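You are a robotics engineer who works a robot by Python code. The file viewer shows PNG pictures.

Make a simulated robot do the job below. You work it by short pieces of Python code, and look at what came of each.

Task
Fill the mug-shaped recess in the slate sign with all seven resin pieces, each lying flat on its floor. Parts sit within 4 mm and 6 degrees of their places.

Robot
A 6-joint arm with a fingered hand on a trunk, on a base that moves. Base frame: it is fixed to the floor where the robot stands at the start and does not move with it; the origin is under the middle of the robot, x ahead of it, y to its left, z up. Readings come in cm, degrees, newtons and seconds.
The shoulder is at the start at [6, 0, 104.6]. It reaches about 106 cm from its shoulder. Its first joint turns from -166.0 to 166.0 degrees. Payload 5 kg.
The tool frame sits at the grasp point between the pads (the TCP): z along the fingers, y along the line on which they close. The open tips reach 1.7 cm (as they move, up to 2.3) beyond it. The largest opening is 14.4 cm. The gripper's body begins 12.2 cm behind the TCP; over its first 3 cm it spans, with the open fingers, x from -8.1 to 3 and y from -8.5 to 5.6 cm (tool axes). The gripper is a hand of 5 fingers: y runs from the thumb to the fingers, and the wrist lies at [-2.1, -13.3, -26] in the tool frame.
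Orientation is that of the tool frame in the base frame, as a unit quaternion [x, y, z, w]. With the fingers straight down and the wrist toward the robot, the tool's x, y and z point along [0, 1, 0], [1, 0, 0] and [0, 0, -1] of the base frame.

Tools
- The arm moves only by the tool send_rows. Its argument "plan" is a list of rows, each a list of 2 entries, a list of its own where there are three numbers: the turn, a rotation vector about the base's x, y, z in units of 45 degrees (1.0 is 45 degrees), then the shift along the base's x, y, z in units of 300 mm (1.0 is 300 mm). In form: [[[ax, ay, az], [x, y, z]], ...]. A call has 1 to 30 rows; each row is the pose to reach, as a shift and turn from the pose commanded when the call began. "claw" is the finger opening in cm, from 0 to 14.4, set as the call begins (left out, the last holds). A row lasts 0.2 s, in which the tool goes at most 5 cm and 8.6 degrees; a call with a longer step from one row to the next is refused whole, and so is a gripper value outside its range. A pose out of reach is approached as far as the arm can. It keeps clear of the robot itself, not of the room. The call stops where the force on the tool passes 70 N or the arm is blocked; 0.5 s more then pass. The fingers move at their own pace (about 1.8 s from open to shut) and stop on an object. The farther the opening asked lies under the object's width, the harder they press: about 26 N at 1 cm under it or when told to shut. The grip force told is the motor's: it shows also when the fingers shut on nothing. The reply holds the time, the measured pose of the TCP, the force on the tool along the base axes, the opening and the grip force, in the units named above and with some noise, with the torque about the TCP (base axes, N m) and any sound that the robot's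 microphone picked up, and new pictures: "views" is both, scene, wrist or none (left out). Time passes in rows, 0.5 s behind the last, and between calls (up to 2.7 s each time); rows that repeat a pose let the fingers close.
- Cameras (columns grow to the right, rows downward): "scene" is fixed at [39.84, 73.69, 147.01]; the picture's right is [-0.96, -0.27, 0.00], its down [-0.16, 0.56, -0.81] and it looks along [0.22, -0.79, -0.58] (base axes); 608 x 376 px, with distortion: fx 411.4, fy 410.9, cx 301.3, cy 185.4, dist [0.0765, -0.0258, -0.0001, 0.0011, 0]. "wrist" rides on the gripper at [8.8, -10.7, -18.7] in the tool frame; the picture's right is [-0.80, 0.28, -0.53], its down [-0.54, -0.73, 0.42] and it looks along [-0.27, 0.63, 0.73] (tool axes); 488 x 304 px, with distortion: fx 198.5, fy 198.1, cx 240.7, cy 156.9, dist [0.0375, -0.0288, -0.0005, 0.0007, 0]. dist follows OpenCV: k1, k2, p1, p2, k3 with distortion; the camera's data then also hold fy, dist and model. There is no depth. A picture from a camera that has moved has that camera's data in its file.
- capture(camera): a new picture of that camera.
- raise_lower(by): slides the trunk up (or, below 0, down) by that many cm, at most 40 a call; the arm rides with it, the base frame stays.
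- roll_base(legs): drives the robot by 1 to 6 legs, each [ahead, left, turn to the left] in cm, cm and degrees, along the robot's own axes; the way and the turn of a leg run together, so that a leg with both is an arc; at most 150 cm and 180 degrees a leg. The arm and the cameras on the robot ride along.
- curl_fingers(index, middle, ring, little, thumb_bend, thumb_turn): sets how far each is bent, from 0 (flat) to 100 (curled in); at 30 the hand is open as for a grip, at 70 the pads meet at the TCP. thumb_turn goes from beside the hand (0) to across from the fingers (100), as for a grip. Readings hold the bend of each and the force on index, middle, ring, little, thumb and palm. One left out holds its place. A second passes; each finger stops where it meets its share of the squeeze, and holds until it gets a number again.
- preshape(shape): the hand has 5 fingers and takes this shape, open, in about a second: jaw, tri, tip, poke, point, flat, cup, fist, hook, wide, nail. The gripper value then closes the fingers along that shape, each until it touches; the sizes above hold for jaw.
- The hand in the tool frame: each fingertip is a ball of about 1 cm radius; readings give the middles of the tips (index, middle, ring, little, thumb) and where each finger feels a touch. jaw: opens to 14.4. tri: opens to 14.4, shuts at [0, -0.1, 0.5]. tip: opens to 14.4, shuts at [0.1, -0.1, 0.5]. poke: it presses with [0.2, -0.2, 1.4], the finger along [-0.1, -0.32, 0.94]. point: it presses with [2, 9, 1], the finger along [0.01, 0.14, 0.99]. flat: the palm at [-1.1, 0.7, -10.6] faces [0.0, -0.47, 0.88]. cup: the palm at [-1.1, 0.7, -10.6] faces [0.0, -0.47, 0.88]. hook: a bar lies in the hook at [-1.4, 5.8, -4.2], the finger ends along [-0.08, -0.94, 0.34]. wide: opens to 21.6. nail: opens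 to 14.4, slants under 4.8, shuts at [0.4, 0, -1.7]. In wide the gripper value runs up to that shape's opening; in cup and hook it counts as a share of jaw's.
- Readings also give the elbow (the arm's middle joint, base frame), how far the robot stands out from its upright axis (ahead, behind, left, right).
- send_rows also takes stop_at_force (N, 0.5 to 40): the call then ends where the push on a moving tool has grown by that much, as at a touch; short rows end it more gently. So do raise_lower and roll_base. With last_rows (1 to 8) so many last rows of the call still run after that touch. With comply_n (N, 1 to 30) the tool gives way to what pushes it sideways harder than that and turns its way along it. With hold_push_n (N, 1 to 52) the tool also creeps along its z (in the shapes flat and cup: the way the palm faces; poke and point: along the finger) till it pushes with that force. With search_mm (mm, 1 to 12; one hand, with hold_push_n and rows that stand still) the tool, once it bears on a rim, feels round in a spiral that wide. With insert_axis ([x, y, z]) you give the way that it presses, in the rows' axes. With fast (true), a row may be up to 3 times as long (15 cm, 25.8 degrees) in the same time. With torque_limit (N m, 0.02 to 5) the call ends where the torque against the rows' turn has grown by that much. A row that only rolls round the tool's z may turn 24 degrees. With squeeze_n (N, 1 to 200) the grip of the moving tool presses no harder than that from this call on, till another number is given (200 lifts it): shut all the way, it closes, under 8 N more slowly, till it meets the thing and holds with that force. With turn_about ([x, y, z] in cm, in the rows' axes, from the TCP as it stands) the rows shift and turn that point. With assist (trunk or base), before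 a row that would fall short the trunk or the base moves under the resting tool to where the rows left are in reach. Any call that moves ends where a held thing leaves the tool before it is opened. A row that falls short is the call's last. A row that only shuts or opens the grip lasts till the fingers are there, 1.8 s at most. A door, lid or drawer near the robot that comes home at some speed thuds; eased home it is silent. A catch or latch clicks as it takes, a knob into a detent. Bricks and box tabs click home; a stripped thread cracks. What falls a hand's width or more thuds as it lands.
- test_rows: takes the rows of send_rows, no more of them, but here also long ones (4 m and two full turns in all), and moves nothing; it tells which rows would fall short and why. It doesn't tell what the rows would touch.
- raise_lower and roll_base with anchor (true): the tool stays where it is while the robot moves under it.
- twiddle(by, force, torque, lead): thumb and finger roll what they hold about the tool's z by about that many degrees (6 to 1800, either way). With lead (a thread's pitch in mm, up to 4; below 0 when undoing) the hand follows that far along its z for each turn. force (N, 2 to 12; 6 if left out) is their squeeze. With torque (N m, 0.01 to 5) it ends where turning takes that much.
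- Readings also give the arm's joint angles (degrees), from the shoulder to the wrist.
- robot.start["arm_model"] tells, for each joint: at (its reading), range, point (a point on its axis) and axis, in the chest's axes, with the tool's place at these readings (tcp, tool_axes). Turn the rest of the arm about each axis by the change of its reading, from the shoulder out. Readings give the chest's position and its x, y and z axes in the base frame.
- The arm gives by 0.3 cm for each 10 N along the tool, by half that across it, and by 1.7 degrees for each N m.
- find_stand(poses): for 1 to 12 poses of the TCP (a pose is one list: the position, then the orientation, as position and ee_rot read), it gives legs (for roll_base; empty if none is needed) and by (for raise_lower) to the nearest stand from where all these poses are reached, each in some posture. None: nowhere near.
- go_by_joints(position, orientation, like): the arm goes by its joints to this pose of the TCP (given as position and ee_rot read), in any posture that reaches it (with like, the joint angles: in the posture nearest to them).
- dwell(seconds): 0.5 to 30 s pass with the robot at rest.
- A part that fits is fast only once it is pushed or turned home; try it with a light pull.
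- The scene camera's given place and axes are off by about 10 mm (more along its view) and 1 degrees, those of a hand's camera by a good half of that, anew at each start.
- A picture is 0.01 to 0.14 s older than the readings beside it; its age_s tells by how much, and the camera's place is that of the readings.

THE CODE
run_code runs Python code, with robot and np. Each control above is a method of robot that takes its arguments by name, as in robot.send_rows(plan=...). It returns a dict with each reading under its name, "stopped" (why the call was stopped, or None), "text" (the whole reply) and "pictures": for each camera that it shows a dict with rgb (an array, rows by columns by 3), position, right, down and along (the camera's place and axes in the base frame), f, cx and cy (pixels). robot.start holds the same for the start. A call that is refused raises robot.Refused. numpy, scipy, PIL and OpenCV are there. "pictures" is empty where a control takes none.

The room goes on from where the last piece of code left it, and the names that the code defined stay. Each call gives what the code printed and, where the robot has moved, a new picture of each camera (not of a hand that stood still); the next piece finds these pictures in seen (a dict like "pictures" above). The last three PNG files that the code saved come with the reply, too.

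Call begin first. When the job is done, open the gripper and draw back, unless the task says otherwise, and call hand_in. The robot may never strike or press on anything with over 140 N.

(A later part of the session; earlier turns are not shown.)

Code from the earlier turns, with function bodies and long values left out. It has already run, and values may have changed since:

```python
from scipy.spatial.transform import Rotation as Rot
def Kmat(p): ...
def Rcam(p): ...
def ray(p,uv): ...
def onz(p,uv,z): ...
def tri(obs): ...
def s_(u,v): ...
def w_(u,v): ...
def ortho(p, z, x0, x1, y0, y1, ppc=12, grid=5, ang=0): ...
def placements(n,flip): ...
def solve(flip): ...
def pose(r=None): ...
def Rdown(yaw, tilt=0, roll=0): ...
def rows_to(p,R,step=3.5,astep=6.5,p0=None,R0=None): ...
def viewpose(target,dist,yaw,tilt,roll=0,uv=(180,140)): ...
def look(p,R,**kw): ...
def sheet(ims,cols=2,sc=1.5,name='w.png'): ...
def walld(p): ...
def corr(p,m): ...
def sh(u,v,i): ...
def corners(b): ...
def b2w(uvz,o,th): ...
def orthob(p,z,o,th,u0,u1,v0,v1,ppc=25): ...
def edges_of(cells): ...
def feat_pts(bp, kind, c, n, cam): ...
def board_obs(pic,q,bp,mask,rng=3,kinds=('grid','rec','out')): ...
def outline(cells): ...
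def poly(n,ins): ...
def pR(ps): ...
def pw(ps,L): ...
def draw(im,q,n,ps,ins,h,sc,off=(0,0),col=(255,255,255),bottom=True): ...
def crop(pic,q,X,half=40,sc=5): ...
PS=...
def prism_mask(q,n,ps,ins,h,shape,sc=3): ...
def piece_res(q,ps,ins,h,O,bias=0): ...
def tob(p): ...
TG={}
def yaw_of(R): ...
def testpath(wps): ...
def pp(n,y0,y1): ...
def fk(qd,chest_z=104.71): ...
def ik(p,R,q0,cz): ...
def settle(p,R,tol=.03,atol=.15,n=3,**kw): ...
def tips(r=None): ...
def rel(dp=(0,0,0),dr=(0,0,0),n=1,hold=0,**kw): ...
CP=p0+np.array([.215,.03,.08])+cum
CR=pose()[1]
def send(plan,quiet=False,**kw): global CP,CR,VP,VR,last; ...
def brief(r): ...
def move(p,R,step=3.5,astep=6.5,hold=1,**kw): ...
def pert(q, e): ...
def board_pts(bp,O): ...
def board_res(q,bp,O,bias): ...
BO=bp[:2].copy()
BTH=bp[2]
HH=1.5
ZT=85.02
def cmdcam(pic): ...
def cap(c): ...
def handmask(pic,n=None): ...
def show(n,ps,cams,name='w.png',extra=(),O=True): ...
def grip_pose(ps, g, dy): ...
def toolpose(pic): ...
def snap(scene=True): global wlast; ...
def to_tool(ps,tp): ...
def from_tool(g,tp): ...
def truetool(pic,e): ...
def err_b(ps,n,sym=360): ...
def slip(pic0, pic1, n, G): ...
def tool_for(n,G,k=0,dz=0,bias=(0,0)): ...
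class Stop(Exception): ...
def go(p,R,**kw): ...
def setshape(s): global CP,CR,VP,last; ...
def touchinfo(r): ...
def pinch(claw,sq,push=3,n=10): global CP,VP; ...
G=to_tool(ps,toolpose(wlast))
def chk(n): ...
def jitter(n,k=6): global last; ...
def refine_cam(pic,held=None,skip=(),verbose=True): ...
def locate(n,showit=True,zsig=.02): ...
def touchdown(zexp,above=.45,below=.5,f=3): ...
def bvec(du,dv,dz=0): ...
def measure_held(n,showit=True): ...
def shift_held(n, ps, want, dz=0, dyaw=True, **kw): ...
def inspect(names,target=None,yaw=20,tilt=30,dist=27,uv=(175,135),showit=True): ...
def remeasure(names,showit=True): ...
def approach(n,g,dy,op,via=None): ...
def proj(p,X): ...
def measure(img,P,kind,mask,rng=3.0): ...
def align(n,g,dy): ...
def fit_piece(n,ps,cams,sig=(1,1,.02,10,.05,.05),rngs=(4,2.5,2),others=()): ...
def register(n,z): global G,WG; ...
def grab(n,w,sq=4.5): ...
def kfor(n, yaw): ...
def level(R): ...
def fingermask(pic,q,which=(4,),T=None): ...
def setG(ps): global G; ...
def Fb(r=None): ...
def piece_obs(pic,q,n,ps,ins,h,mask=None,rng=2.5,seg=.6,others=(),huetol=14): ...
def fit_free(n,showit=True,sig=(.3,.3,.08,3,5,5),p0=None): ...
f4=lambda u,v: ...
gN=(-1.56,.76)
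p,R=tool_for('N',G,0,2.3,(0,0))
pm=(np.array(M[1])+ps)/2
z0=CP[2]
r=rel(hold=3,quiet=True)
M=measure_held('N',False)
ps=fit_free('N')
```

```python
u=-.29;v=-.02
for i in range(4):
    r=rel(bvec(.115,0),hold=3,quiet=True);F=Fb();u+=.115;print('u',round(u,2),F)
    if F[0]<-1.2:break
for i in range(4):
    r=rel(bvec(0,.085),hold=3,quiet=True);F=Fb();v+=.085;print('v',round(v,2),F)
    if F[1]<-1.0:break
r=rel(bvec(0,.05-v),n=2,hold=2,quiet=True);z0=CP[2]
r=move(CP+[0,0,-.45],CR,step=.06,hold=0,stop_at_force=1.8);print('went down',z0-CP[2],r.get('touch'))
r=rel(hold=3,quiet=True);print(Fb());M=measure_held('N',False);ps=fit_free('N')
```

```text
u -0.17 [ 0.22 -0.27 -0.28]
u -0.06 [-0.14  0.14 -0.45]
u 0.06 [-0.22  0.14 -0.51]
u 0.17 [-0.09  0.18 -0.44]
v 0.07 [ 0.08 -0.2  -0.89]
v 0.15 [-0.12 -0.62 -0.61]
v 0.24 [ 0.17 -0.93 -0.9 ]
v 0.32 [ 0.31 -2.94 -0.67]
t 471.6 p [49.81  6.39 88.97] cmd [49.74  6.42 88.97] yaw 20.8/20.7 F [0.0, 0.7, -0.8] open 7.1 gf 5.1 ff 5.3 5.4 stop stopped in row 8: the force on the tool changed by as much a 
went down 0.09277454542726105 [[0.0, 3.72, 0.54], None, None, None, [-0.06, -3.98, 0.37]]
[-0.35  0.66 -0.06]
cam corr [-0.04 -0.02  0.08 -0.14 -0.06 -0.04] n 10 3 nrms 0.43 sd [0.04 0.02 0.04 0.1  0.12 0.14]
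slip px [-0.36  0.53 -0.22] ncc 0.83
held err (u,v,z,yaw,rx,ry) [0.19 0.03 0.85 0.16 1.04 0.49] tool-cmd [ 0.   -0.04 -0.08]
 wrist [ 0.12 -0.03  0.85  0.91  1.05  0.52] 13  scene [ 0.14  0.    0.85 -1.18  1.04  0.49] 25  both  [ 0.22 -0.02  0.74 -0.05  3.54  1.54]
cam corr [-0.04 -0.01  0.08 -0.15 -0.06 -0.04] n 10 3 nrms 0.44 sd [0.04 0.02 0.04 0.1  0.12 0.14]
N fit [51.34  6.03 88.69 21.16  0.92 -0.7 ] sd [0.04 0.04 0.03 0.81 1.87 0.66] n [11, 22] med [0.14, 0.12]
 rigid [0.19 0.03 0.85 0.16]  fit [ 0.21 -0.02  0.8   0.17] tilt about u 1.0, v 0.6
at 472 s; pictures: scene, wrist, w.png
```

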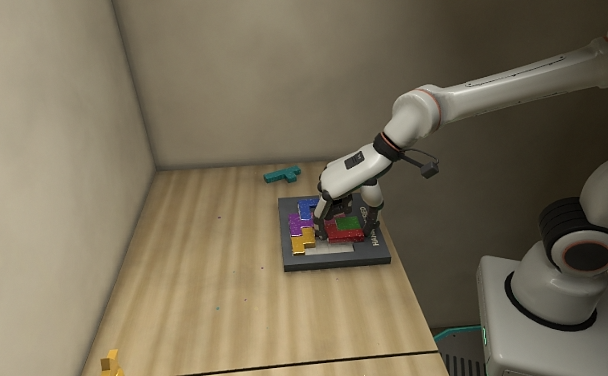

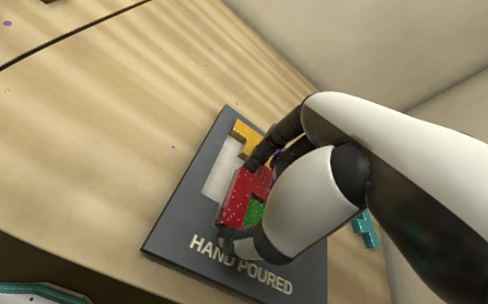

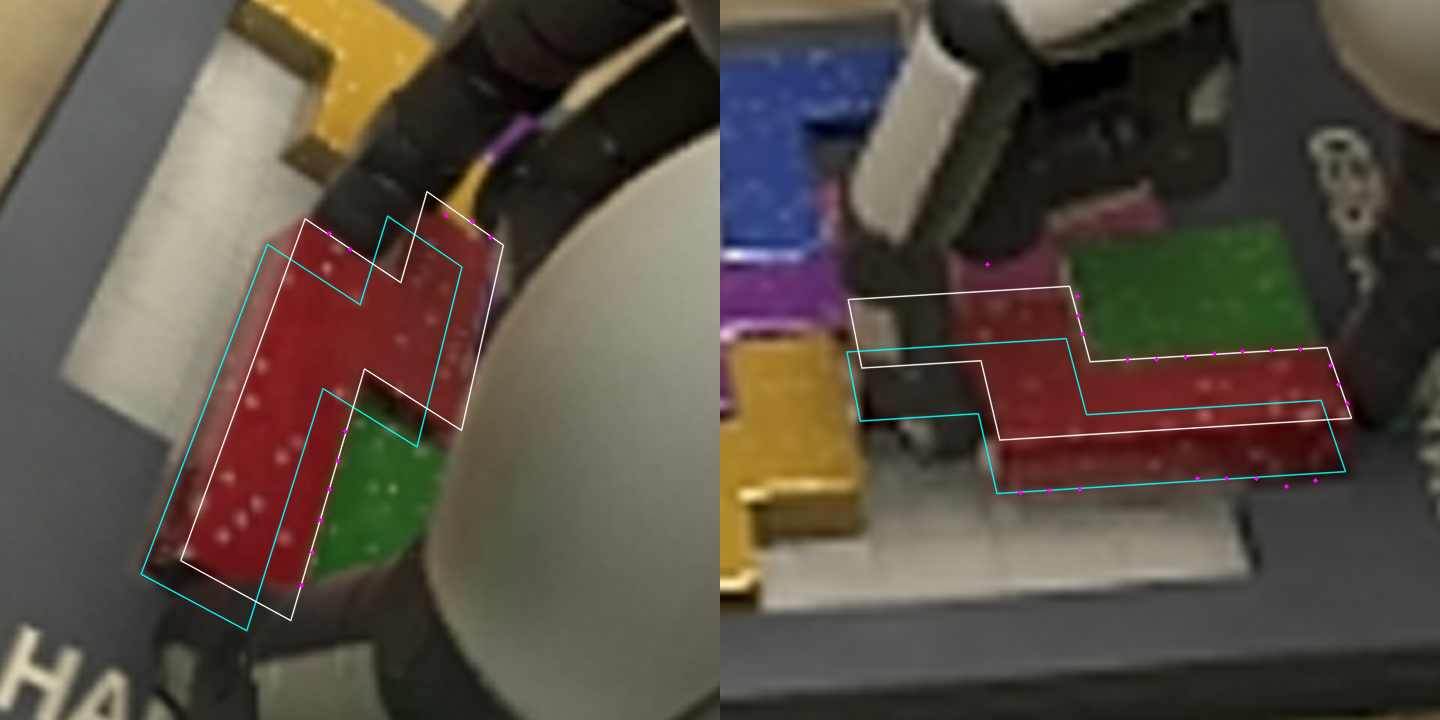

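```python
r=rel(bvec(-.02,.02,.03),hold=2,quiet=True)
r=rel(hold=4,claw=8.0);print(Fb(),r.get('touch'))
go(CP+[0,0,2.5],CR,step=.5,quiet=True);go(CP+[0,0,3],CR,quiet=True)
PS['N']=list(TG['N'])
cams=inspect(['N','S','T','V','X','O'],target=[*b2w([6,8,0],BO,BTH)[0][:2],87],yaw=-10,tilt=20)
```

```text
t 474.9 p [49.88  6.44 88.87] cmd [49.75  6.44 89.  ] yaw 20.8/20.7 F [-0.06, -0.12, -0.21] open 8.08 gf 0.1 ff 0.0 0.1 stop  
[ 0.09 -0.1  -0.21] None
cam corr [-0.01 -0.03  0.1  -0.03 -0.12  0.01] n 30 2 nrms 0.88 sd [0.03 0.02 0.04 0.1  0.14 0.05]
N flat [ 0.07  0.06  0.03  0.8  -0.   -0.  ] [24, 31] [np.float64(0.31), np.float64(0.25)] free [ 0.03  0.07  0.11  0.97 -2.56 -0.62]
S flat [-0.03  0.04  0.03  0.97 -0.   -0.  ] [21, 21] [np.float64(0.3), np.float64(0.28)] free [-0.04 -0.01  0.13  1.02  0.21  0.04]
T flat [0.12 0.01 0.03 0.74 0.   0.  ] [20, 24] [np.float64(0.27), np.float64(0.38)] free [ 0.09 -0.13  0.23  1.83  3.34 -0.68]
V flat [ 0.05 -0.04  0.02  0.39 -0.    0.  ] [19, 22] [np.float64(0.1), np.float64(0.3)] free [-0.04 -0.08  0.17  0.38  0.42  0.62]
X flat [ 0.12 -0.02  0.02  0.05 -0.   -0.  ] [18, 15] [np.float64(0.08), np.float64(0.25)] free [ 0.06 -0.05  0.16  0.32  0.81 -0.29]
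O flat [ 0.14 -0.05  0.01 -1.62 -0.    0.  ] [20, 14] [np.float64(0.17), np.float64(0.1)] free [ 0.13 -0.02  0.38 -1.64  7.4   0.54]
at 479 s; pictures: scene, wrist, raw.png, w.png
```

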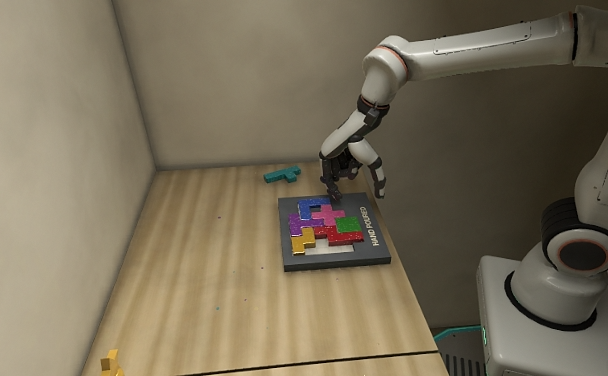

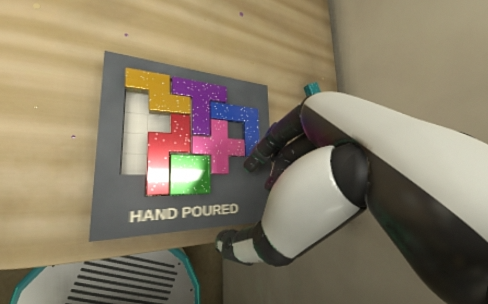

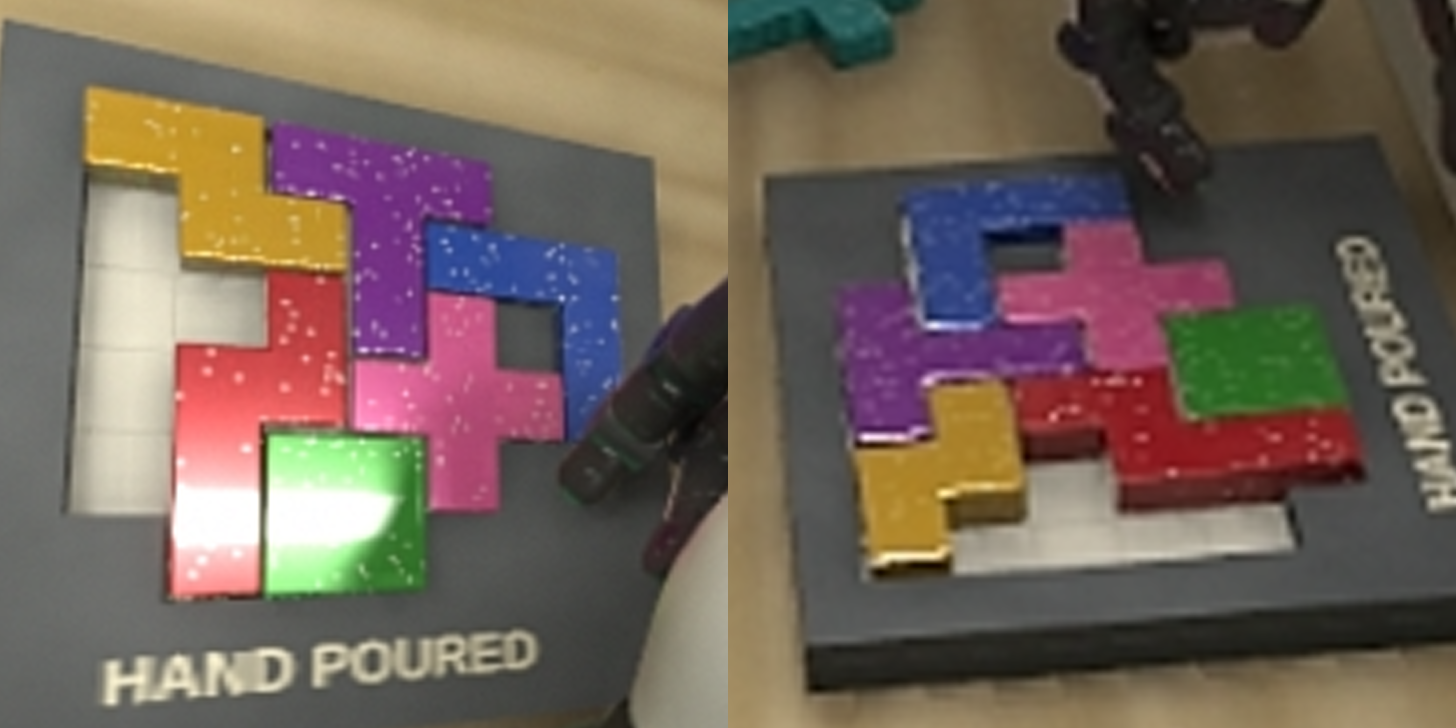

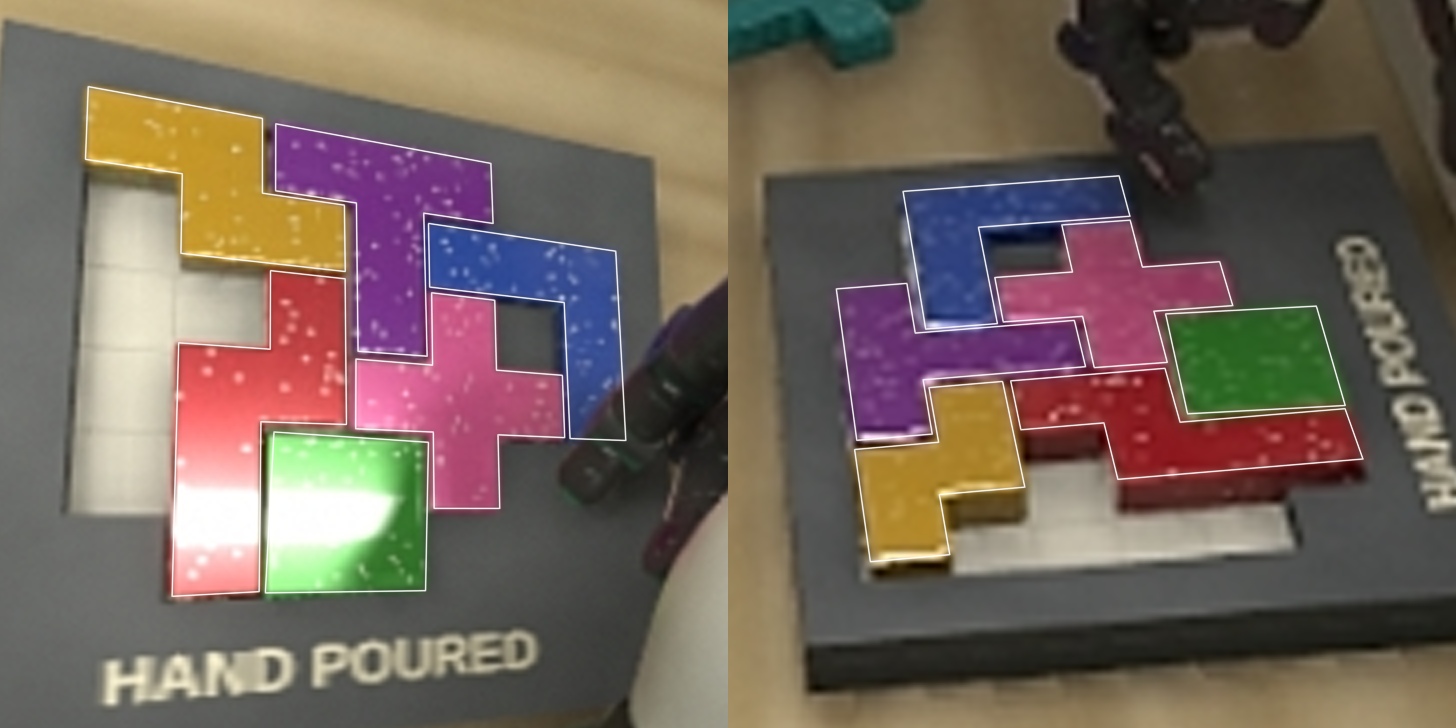

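```python
gY=(0.95,-.78);SK=-8
xy,y=grip_pose(PS['Y'],gY,90+SK);print(xy,y,tob(xy))
go([60,0,96],Rdown(-30,5),quiet=True,claw=6.2)
a=np.array([*xy,91.5])+bvec(-6,0);go(a,Rdown(y),quiet=True)
go(np.array([*xy,89.3])+bvec(-2.5,0),Rdown(y),step=.8,stop_at_force=3,quiet=True)
go([*xy,89.2],Rdown(y),step=.15,stop_at_force=2,hold=2)
align('Y',gY,90+SK)
```

```text
[ 69.368 -16.483] -55.69190229821595 [32.626 14.205]
t 488.5 p [ 69.2  -16.47  89.19] cmd [ 69.33 -16.48  89.2 ] yaw -55.8/-55.7 F [0.48, -0.38, -0.02] open 6.02 gf 0.1 ff 0.0 0.0 stop  
cam corr [0. 0. 0. 0. 0. 0.] n 0 0 nrms 0.0 sd [0.09 0.09 0.09 0.15 0.15 0.15]
Y fit [  70.75  -16.4    86.52 -137.64   -0.      0.  ] sd [0.02 0.03 0.02 0.29 0.05 0.05] n [20, 26] med [0.09, 0.15]
tool true [ 69.31 -16.56  89.13] yaw -55.9 z axis [-0.003  0.001 -1.   ] minus cmd [-0.02 -0.08 -0.07]
correct [0.21 0.1 ] 0.21 [-0.02, 4.05, 0.64] [0.02, -4.27, 0.36]
at 489 s; pictures: scene, wrist, w.png
```

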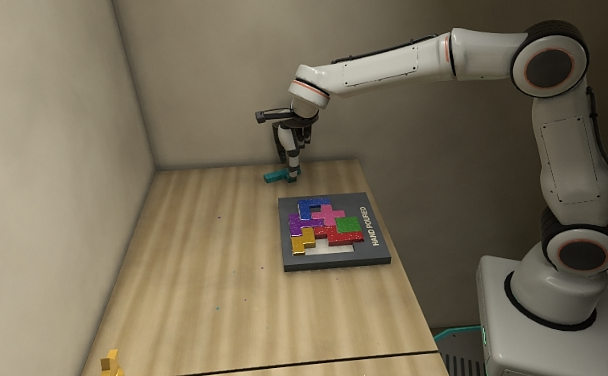

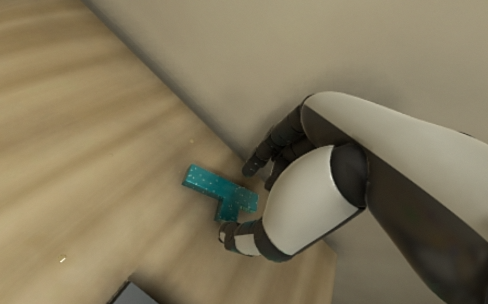

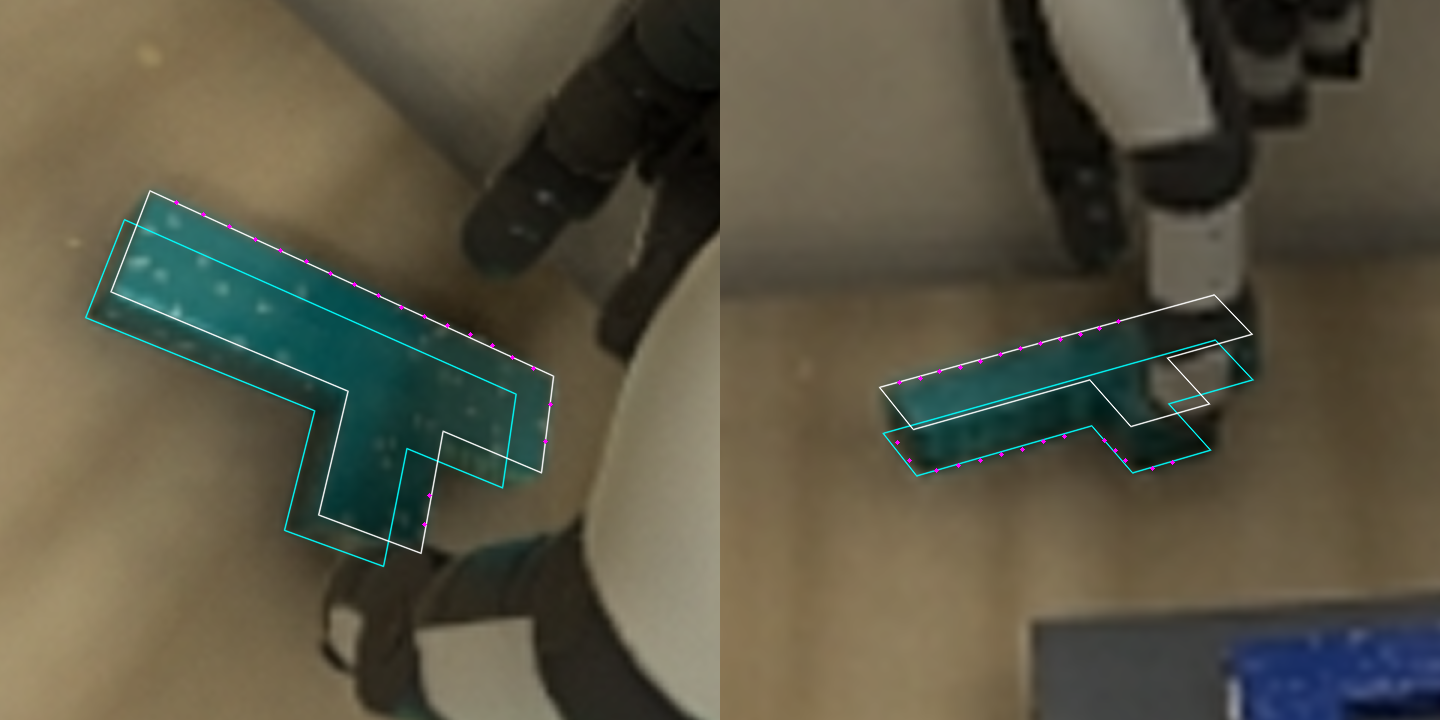

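```python
CUR='Y';grab('Y',4.95,5);print(yaw_of(toolpose(wlast)[1])-from_tool(G,toolpose(wlast))[3])
```

```text
t 493.2 p [ 69.66 -16.28  86.82] cmd [ 69.53 -16.39  86.82] yaw -55.3/-55.5 F [0.3, 0.1, -0.8] open 6.33 gf 0.1 ff 0.1 0.0 stop stopped in row 9: the force on the tool changed by as much a 
contact at 86.82, expected 86.74 None [0.1, 0.1, 0.0, 0.0, 0.0, 0.1]
t 496.5 p [ 69.64 -16.28  86.85] cmd [ 69.53 -16.39  86.82] yaw -55.3/-55.5 F [0.46, 0.73, 3.18] open 4.64 gf 4.6 ff 8.0 5.4 stop  
   tool z 86.73 (read 86.85) tips [[-0.02, 3.49, 0.59], [0.05, -3.44, 0.32]] tip heights [1.121 1.389] touch [[0.11, 2.89, 1.09], None, None, None, [0.14, -2.43, 0.37]] F [0.46, 0.73, 3.18] [8.0, 0.1, 0.1, 0.0, 5.4, 0.0]
cam corr [0. 0. 0. 0. 0. 0.] n 0 0 nrms 0.0 sd [0.09 0.09 0.09 0.15 0.15 0.15]
Y fit [  70.6   -16.53   86.52 -137.74   -0.01   -0.  ] sd [0.08 0.09 0.02 1.48 0.1  0.1 ] n [19] med [0.12]
Y fit [  70.85  -16.51   86.52 -138.47   -0.      0.  ] sd [0.04 0.04 0.02 0.27 0.1  0.1 ] n [18] med [0.06]
G [0.99  0.695 0.208]
t 497.7 p [ 69.36 -16.36  87.6 ] cmd [ 69.5  -16.38  87.7 ] yaw -55.3/-55.4 F [-0.41, 0.8, -0.43] open 4.64 gf 5.2 ff 5.0 5.0 stop  
slip px [-0.1   0.05 -0.67] ncc 0.94
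    4.64 5.2 [-0.02, 3.49, 0.59] [0.05, -3.44, 0.32] [[-0.05, 2.62, 0.62], None, None, None, [0.17, -2.57, 0.49]]
83.12219796353867
at 498 s; pictures: scene, wrist, w.png
```

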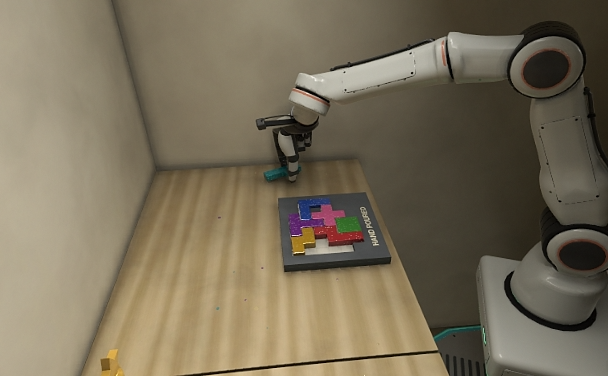

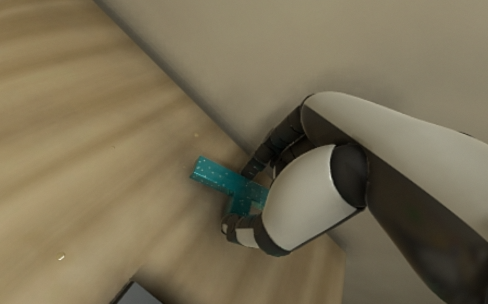

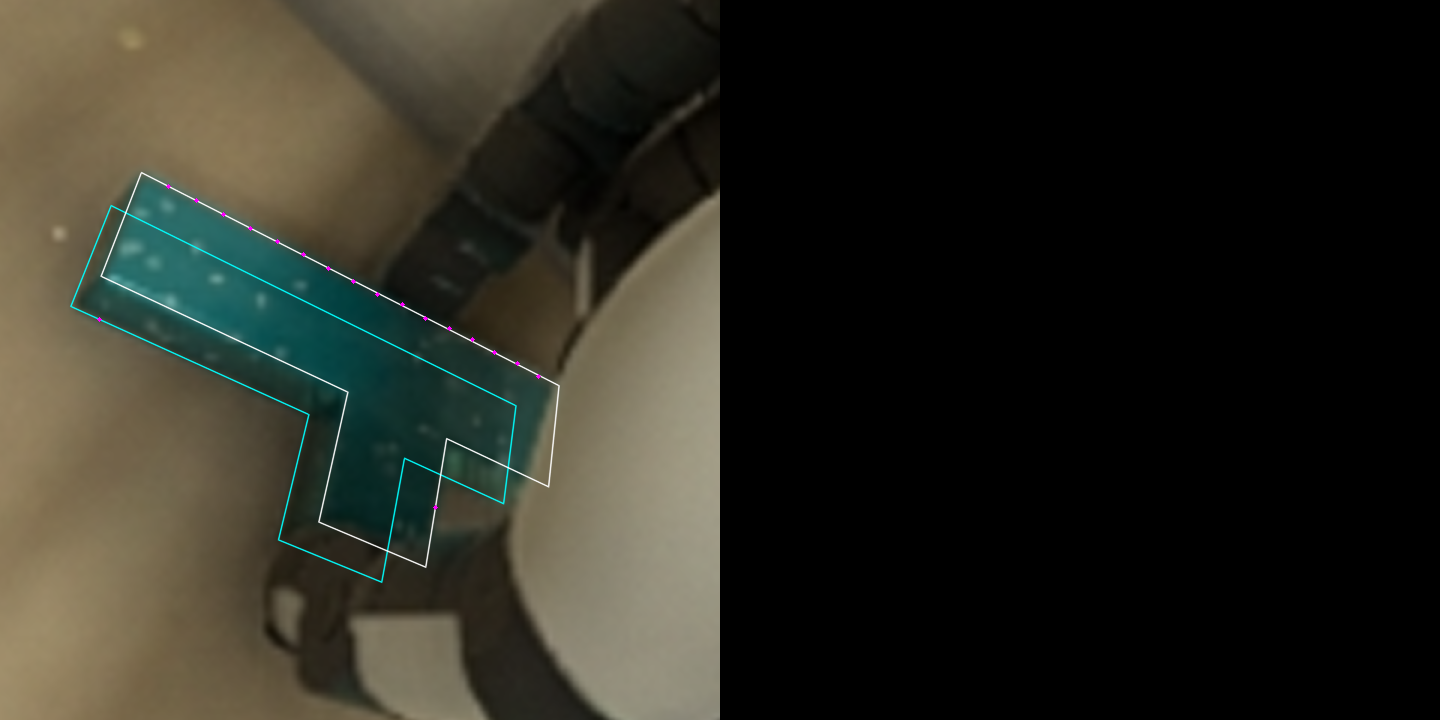

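```python
z=CP[2]
go(b2w([29.5,24,z],BO,BTH)[0],Rdown(-55),step=1.2,quiet=True);chk('Y')
go(b2w([20,29,z],BO,BTH)[0],Rdown(-15),step=1.5,astep=4,quiet=True)
go(b2w([8,29,z],BO,BTH)[0],Rdown(55),step=1.5,astep=4.5,quiet=True);chk('Y')
r=move(CP+[0,0,-1.3],CR,step=.12,hold=0,stop_at_force=2)
snap(False);ps=from_tool(G,toolpose(wlast));PS['Y']=[ps[0],ps[1],ZT+HH,ps[3],0,0];print(ps)
r=rel((0,0,.05),hold=4,claw=6.2);go(CP+[0,0,2.5],CR,step=.7,quiet=True)
gY=(0.55,-.78);align('Y',gY,90);align('Y',gY,90)
```

```text
slip px [ 0.09  0.43 -1.95] ncc 0.89
    4.62 4.9 [-0.02, 3.49, 0.59] [-0.11, -3.4, 0.42] [[-0.11, 2.58, 0.6], None, None, None, [-0.04, -2.48, 0.34]]
slip px [-0.44  0.25 -1.47] ncc 0.71
    4.56 4.8 [-0.02, 3.49, 0.59] [-0.03, -3.38, 0.38] [[-0.06, 2.6, 0.63], None, None, None, [0.08, -2.47, 0.4]]
t 508.8 p [74.34 11.78 86.81] cmd [74.35 11.83 86.81] yaw 55.1/54.9 F [-0.6, 0.5, 1.1] open 4.56 gf 4.7 ff 5.0 5.2 stop stopped in row 10: the force on the tool changed by as much  
[ 74.013  12.9    86.611 -28.071   0.294   0.065]
t 511.1 p [74.34 11.79 86.79] cmd [74.35 11.83 86.86] yaw 55.1/54.9 F [0.03, 0.16, -0.18] open 6.03 gf 0.1 ff 0.1 0.1 stop  
cam corr [-0.08  0.02  0.01  0.    0.01  0.03] n 6 0 nrms 0.3 sd [0.01 0.05 0.08 0.15 0.15 0.08]
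Y fit [ 74.    12.96  86.51 -28.    -0.    -0.  ] sd [0.03 0.02 0.01 0.23 0.05 0.05] n [20, 30] med [0.1, 0.08]
tool true [74.32 11.82 89.29] yaw 55.1 z axis [ 0.002  0.004 -1.   ] minus cmd [-0.08  0.01 -0.07]
correct [-0.2   0.19] 6.88 [0.04, 4.2, 0.63] [0.02, -4.23, 0.49]
cam corr [-0.15 -0.06 -0.07 -0.01 -0.04 -0.01] n 8 0 nrms 0.59 sd [0.01 0.05 0.09 0.15 0.15 0.08]
Y fit [ 73.95  12.99  86.51 -27.82  -0.01  -0.01] sd [0.03 0.02 0.01 0.24 0.05 0.05] n [17, 28] med [0.1, 0.07]
tool true [74.1  12.09 89.21] yaw 61.8 z axis [ 0.005  0.001 -1.   ] minus cmd [-0.08  0.09 -0.1 ]
correct [-0.03 -0.05] 0.37 [0.04, 4.2, 0.63] [0.02, -4.23, 0.49]
at 514 s; pictures: scene, wrist, w.png
```

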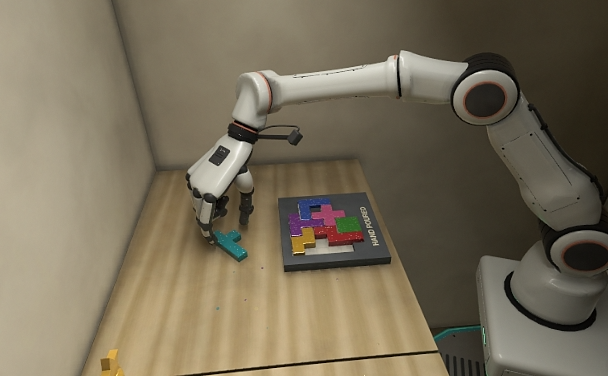

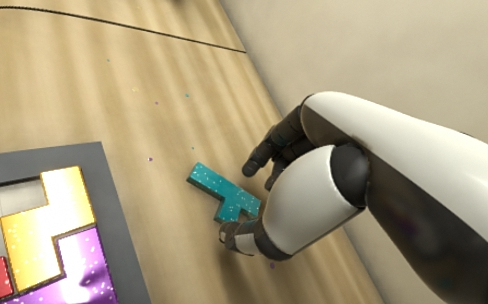

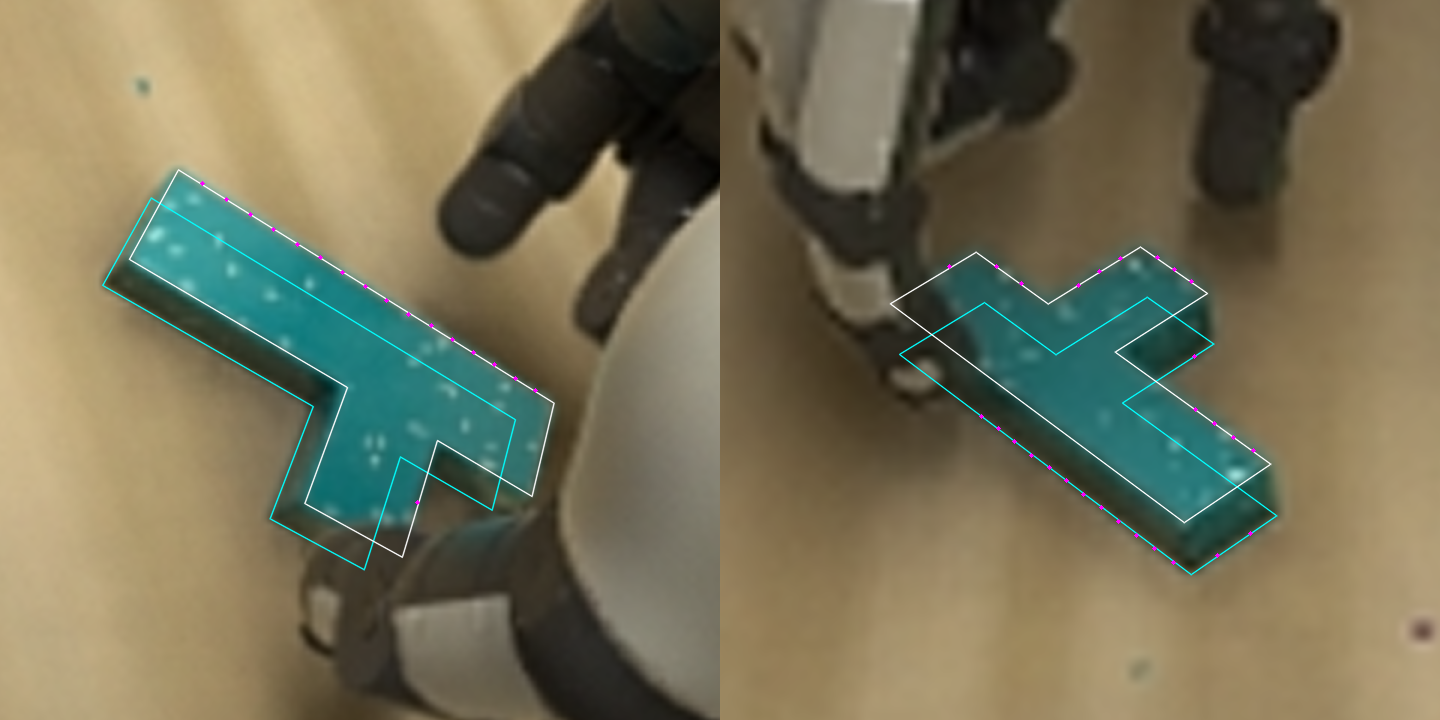

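```python
grab('Y',4.95,5)
go(CP+[0,0,2.8],CR,step=.8,quiet=True)
p,R=tool_for('Y',G,0,2.3,(0,0));print(p,yaw_of(R))
go(p,level(R),step=1.5,astep=3,hold=2,quiet=True);M=measure_held('Y',False);ps=fit_free('Y')
```

```text
t 517.8 p [74.06 12.05 86.79] cmd [74.13 11.93 86.79] yaw 62.3/62.2 F [0.2, 0.2, 1.5] open 6.2 gf 0.1 ff 0.0 0.6 stop stopped in row 9: the force on the tool changed by as much a 
contact at 86.79, expected 86.74 [None, None, None, None, [0.59, -4.83, 1.78]] [0.0, 0.0, 0.0, 0.0, 0.6, 0.0]
t 520.9 p [74.1  12.07 86.81] cmd [74.13 11.93 86.79] yaw 62.3/62.2 F [0.06, -0.01, 3.14] open 4.55 gf 5.2 ff 7.8 5.9 stop  
   tool z 86.66 (read 86.81) tips [[0.03, 3.36, 0.63], [0.02, -3.39, 0.36]] tip heights [1.023 1.263] touch [[0.19, 3.04, 1.02], None, None, None, [0.1, -2.55, 0.63]] F [0.06, -0.01, 3.14] [7.8, 0.0, 0.0, 0.1, 5.9, 0.0]
cam corr [-0.07 -0.02 -0.01  0.01 -0.   -0.03] n 7 0 nrms 0.28 sd [0.01 0.05 0.08 0.15 0.14 0.08]
Y fit [ 73.98  13.    86.52 -27.71  -0.01  -0.01] sd [0.04 0.04 0.02 0.46 0.1  0.1 ] n [24] med [0.07]
Y fit [ 73.88  13.01  86.52 -27.29  -0.01  -0.01] sd [0.04 0.03 0.02 0.35 0.1  0.1 ] n [16] med [0.05]
G [0.611 0.757 0.133]
t 522.0 p [74.18 12.05 87.66] cmd [74.14 11.96 87.72] yaw 62.2/62.2 F [0.24, -0.22, -0.39] open 4.52 gf 5.3 ff 5.0 5.0 stop  
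slip px [-0.03  0.02 -0.2 ] ncc 0.97
    4.52 5.3 [0.03, 3.36, 0.63] [0.02, -3.39, 0.36] [[-0.04, 2.63, 0.67], None, None, None, [0.04, -2.55, 0.35]]
[53.433  9.582 90.322] 110.50581314458724
cam corr [-0.09 -0.07 -0.02 -0.01  0.01 -0.01] n 10 0 nrms 0.32 sd [0.03 0.04 0.03 0.15 0.14 0.06]
slip px [-0.14  0.22 -0.  ] ncc 0.45
held err (u,v,z,yaw,rx,ry) [-0.18 -0.05  2.15 -0.12 -0.46 -0.14] tool-cmd [-0.05  0.11 -0.11]
 wrist [-0.3  -0.09  2.15  0.91 -0.46 -0.14] 13  scene [-0.32  0.05  2.15 -1.11 -0.45 -0.15] 19  both  [-0.3  -0.02  2.12  0.04  0.81 -0.82]
cam corr [-0.09 -0.07 -0.02 -0.01  0.01 -0.01] n 10 0 nrms 0.33 sd [0.03 0.04 0.03 0.15 0.14 0.06]
Y fit [52.47 10.35 90.01 21.02  1.12 -0.7 ] sd [0.05 0.02 0.02 0.29 1.74 0.75] n [13, 19] med [0.13, 0.07]
 rigid [-0.18 -0.05  2.15 -0.13]  fit [-0.3  -0.02  2.12  0.03] tilt about u 1.1, v 0.8
at 527 s; pictures: scene, wrist, w.png
```

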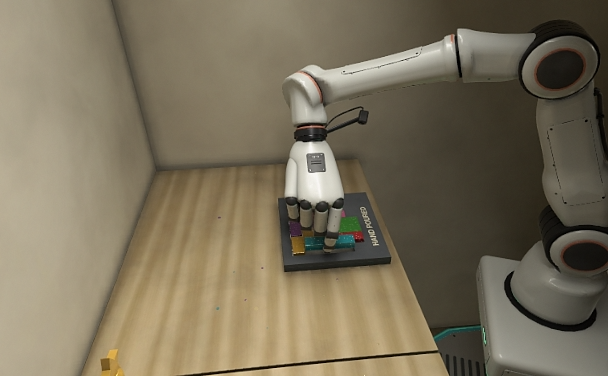

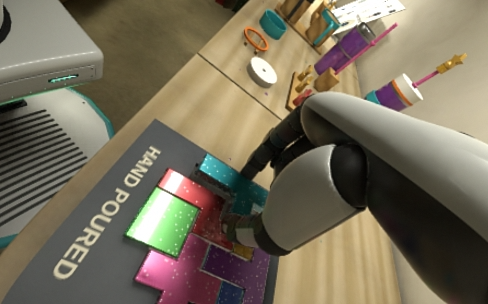

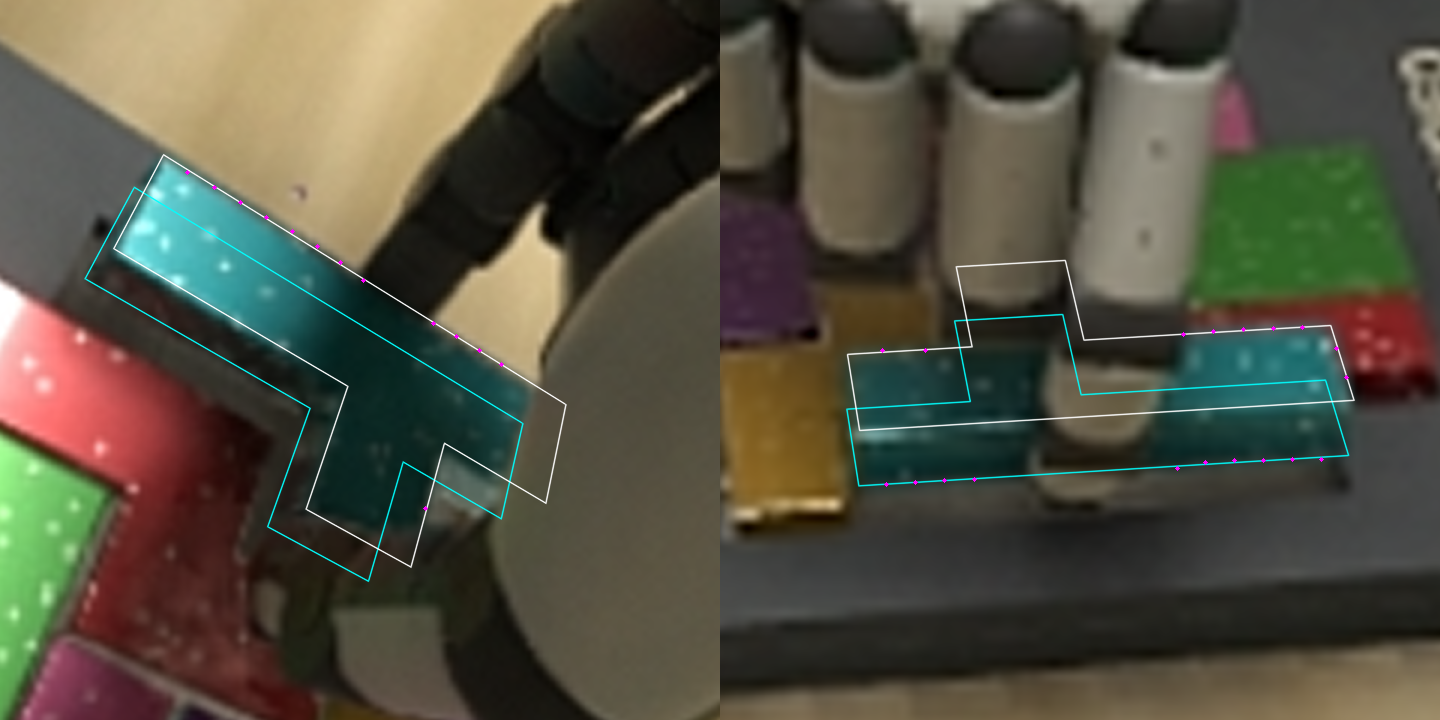

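```python
setG(ps)
Rt=Rot.from_rotvec(bvec(0,1)*-4,degrees=True);c=np.array(ps[:3])-[0,0,HH]
go(c+Rt.apply(CP-c)+bvec(.2,.05),Rt*CR,step=.3,astep=1.5,quiet=True);z0=CP[2]
r=move(CP+[0,0,-1.2],CR,step=.07,hold=0,stop_at_force=1.8);print('went down',z0-CP[2],r.get('touch'))
r=rel(hold=3,quiet=True);print(Fb(),r.get('touch'));M=measure_held('Y',False);ps=fit_free('Y')
```

```text
G [0.577 0.871 0.16 ]
t 531.6 p [53.44  9.66 89.4 ] cmd [53.41  9.57 89.4 ] yaw 110.5/110.5 F [-0.7, -0.3, 0.0] open 4.54 gf 4.8 ff 5.3 5.5 stop stopped in row 16: the force on the tool changed by as much  
went down 0.9482923756063428 [[0.05, 2.61, 0.62], None, None, None, [0.07, -2.6, 0.43]]
[0.16 0.02 0.02] [[0.0, 2.58, 0.54], None, None, None, [0.19, -2.71, 0.5]]
cam corr [-0.04 -0.08  0.   -0.02 -0.02 -0.01] n 10 0 nrms 0.27 sd [0.03 0.04 0.03 0.15 0.14 0.06]
slip px [ 0.16 -0.12  1.07] ncc 0.45
held err (u,v,z,yaw,rx,ry) [-0.23 -0.    1.34  0.09 -2.4  -1.87] tool-cmd [-0.06  0.12  0.05]
 wrist [-0.09 -0.    1.34 -3.02 -2.4  -1.87] 11  scene [-0.25  0.02  1.34 -2.11 -2.41 -1.88] 19  both  [-0.16 -0.    1.25 -2.69 -3.35 -1.68]
cam corr [-0.05 -0.08  0.   -0.02 -0.01 -0.  ] n 10 0 nrms 0.3 sd [0.03 0.04 0.03 0.15 0.14 0.06]
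Y fit [52.53 10.28 89.17 18.2  -6.72 -2.76] sd [0.05 0.06 0.04 0.3  3.49 1.23] n [11, 19] med [0.05, 0.14]
 rigid [-0.23 -0.01  1.34  0.1 ]  fit [-0.21  0.01  1.28 -2.79] tilt about u 0.2, v -7.3
at 533 s; pictures: scene, wrist, w.png
```

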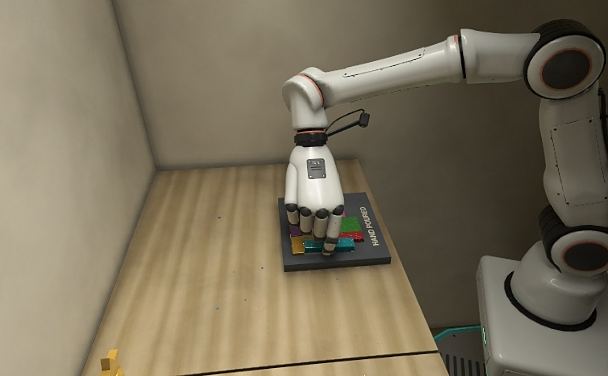

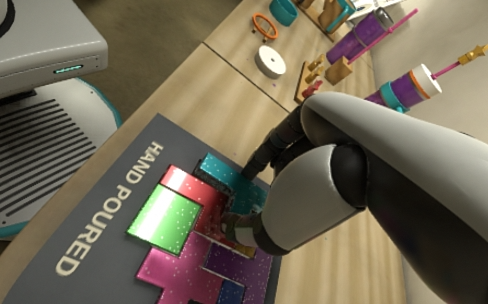

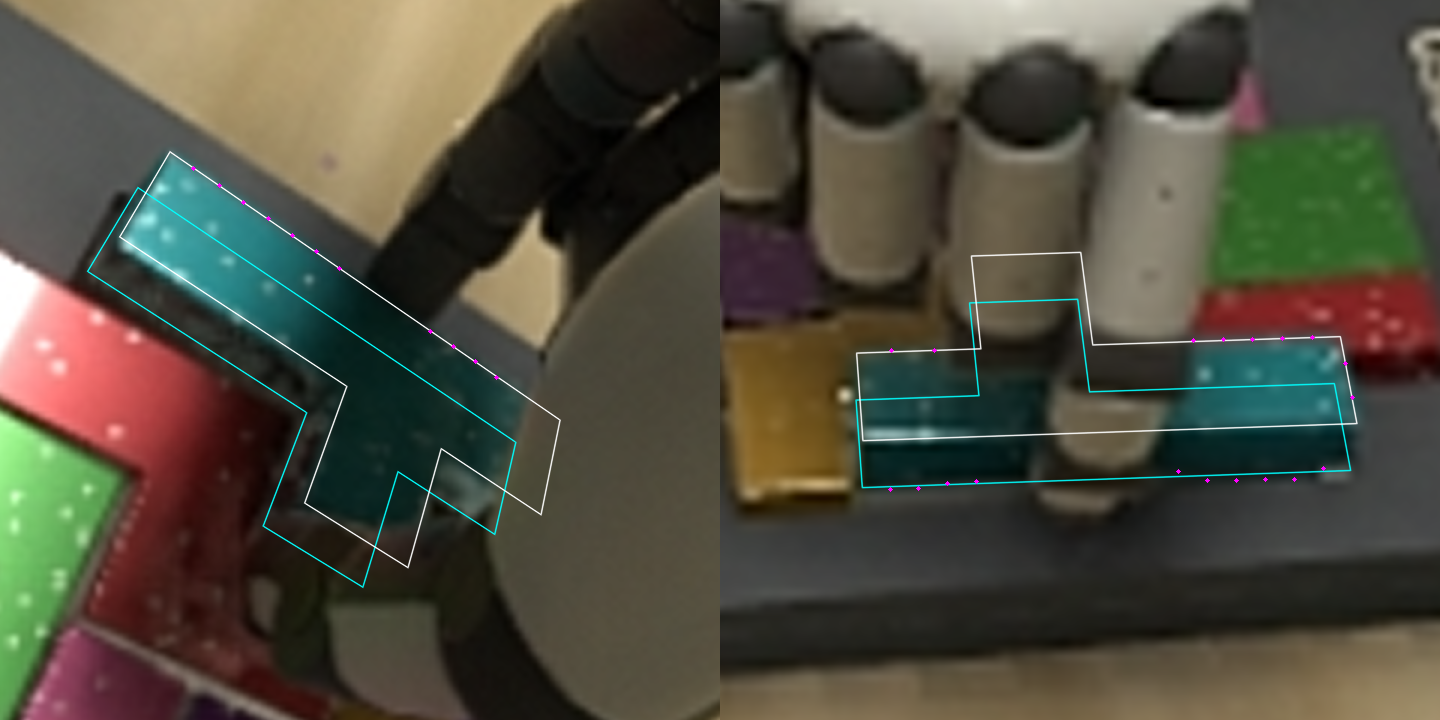

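```python
r=rel((0,0,.1),hold=5,quiet=True);print(Fb(),r.get('touch'),r['fingertips'][0],r['fingertips'][4]);M=measure_held('Y',False);ps=fit_free('Y',sig=(.3,.3,.06,3,1.5,1.5))
```

```text
[-0.02  0.07 -0.48] [[0.04, 2.66, 0.65], None, None, None, [0.02, -2.48, 0.43]] [0.03, 3.36, 0.63] [0.03, -3.38, 0.4]
cam corr [-0.03  0.04 -0.05  0.01  0.04 -0.07] n 10 0 nrms 0.24 sd [0.03 0.04 0.03 0.15 0.14 0.06]
slip px [0.27 0.15 0.04] ncc 0.44
held err (u,v,z,yaw,rx,ry) [-0.14 -0.    1.44  0.09 -2.48 -1.81] tool-cmd [-0.03  0.03  0.05]
 wrist [ 0.01 -0.    1.44 -1.78 -2.48 -1.81] 12  scene [-0.18  0.04  1.44 -1.37 -2.49 -1.82] 19  both  [-0.07  0.02  1.34 -1.63 -3.35 -1.87]
cam corr [-0.03  0.04 -0.05  0.01  0.04 -0.06] n 10 0 nrms 0.27 sd [0.03 0.04 0.03 0.15 0.14 0.06]
Y fit [52.61 10.15 89.24 19.39 -3.42 -1.87] sd [0.05 0.03 0.02 0.29 1.31 0.59] n [11, 20] med [0.06, 0.13]
 rigid [-0.14 -0.    1.44  0.1 ]  fit [-0.07  0.04  1.35 -1.61] tilt about u 0.5, v -3.9
at 534 s; pictures: scene, wrist, w.png
```

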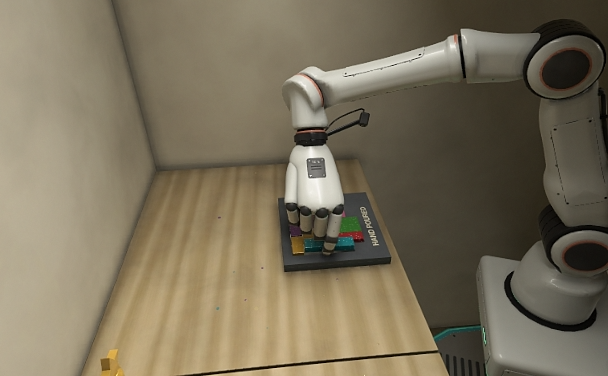

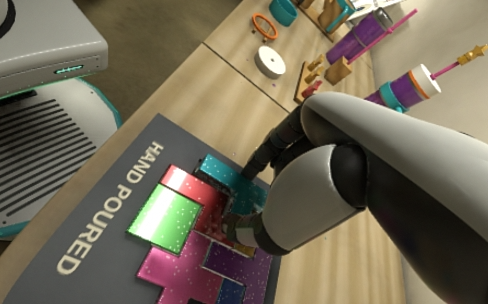

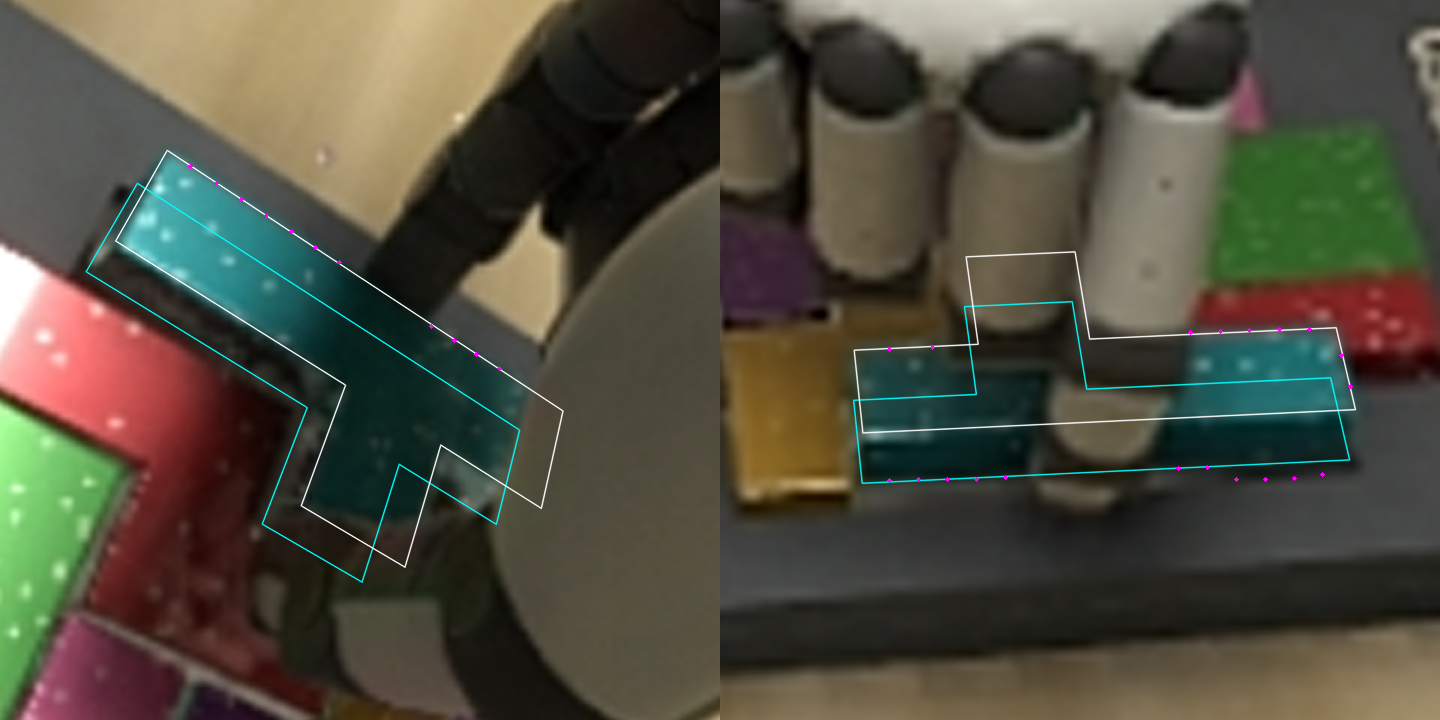

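```python
setG(ps)
r=shift_held('Y',ps,(-0.01,0.07,0.3),step=.1,astep=1,hold=4,quiet=True);print(Fb())
M=measure_held('Y',False);ps=fit_free('Y',sig=(.3,.3,.06,3,1.5,1.5))
```

```text
G [0.533 0.802 0.258]
[ 0.28 -0.12 -0.55]
cam corr [-0.08 -0.   -0.03  0.02  0.04  0.02] n 10 0 nrms 0.27 sd [0.03 0.04 0.03 0.15 0.14 0.06]
slip px [0.09 0.33 0.1 ] ncc 0.44
held err (u,v,z,yaw,rx,ry) [-0.06  0.05  1.35  0.24 -3.33 -1.87] tool-cmd [-0.05  0.07  0.09]
 wrist [-0.05  0.05  1.35  0.65 -3.33 -1.87] 12  scene [-0.09  0.06  1.35  0.27 -3.33 -1.87] 18  both  [-0.07  0.05  1.33  0.49 -3.57 -2.21]
cam corr [-0.08 -0.   -0.03  0.01  0.04  0.  ] n 9 0 nrms 0.27 sd [0.03 0.04 0.03 0.14 0.14 0.07]
Y fit [52.61 10.16 89.23 21.48 -3.55 -2.25] sd [0.05 0.03 0.02 0.31 1.31 0.64] n [11, 18] med [0.06, 0.16]
 rigid [-0.05  0.05  1.35  0.23]  fit [-0.07  0.04  1.33  0.49] tilt about u 0.8, v -4.1
at 535 s; pictures: scene, wrist, w.png
```

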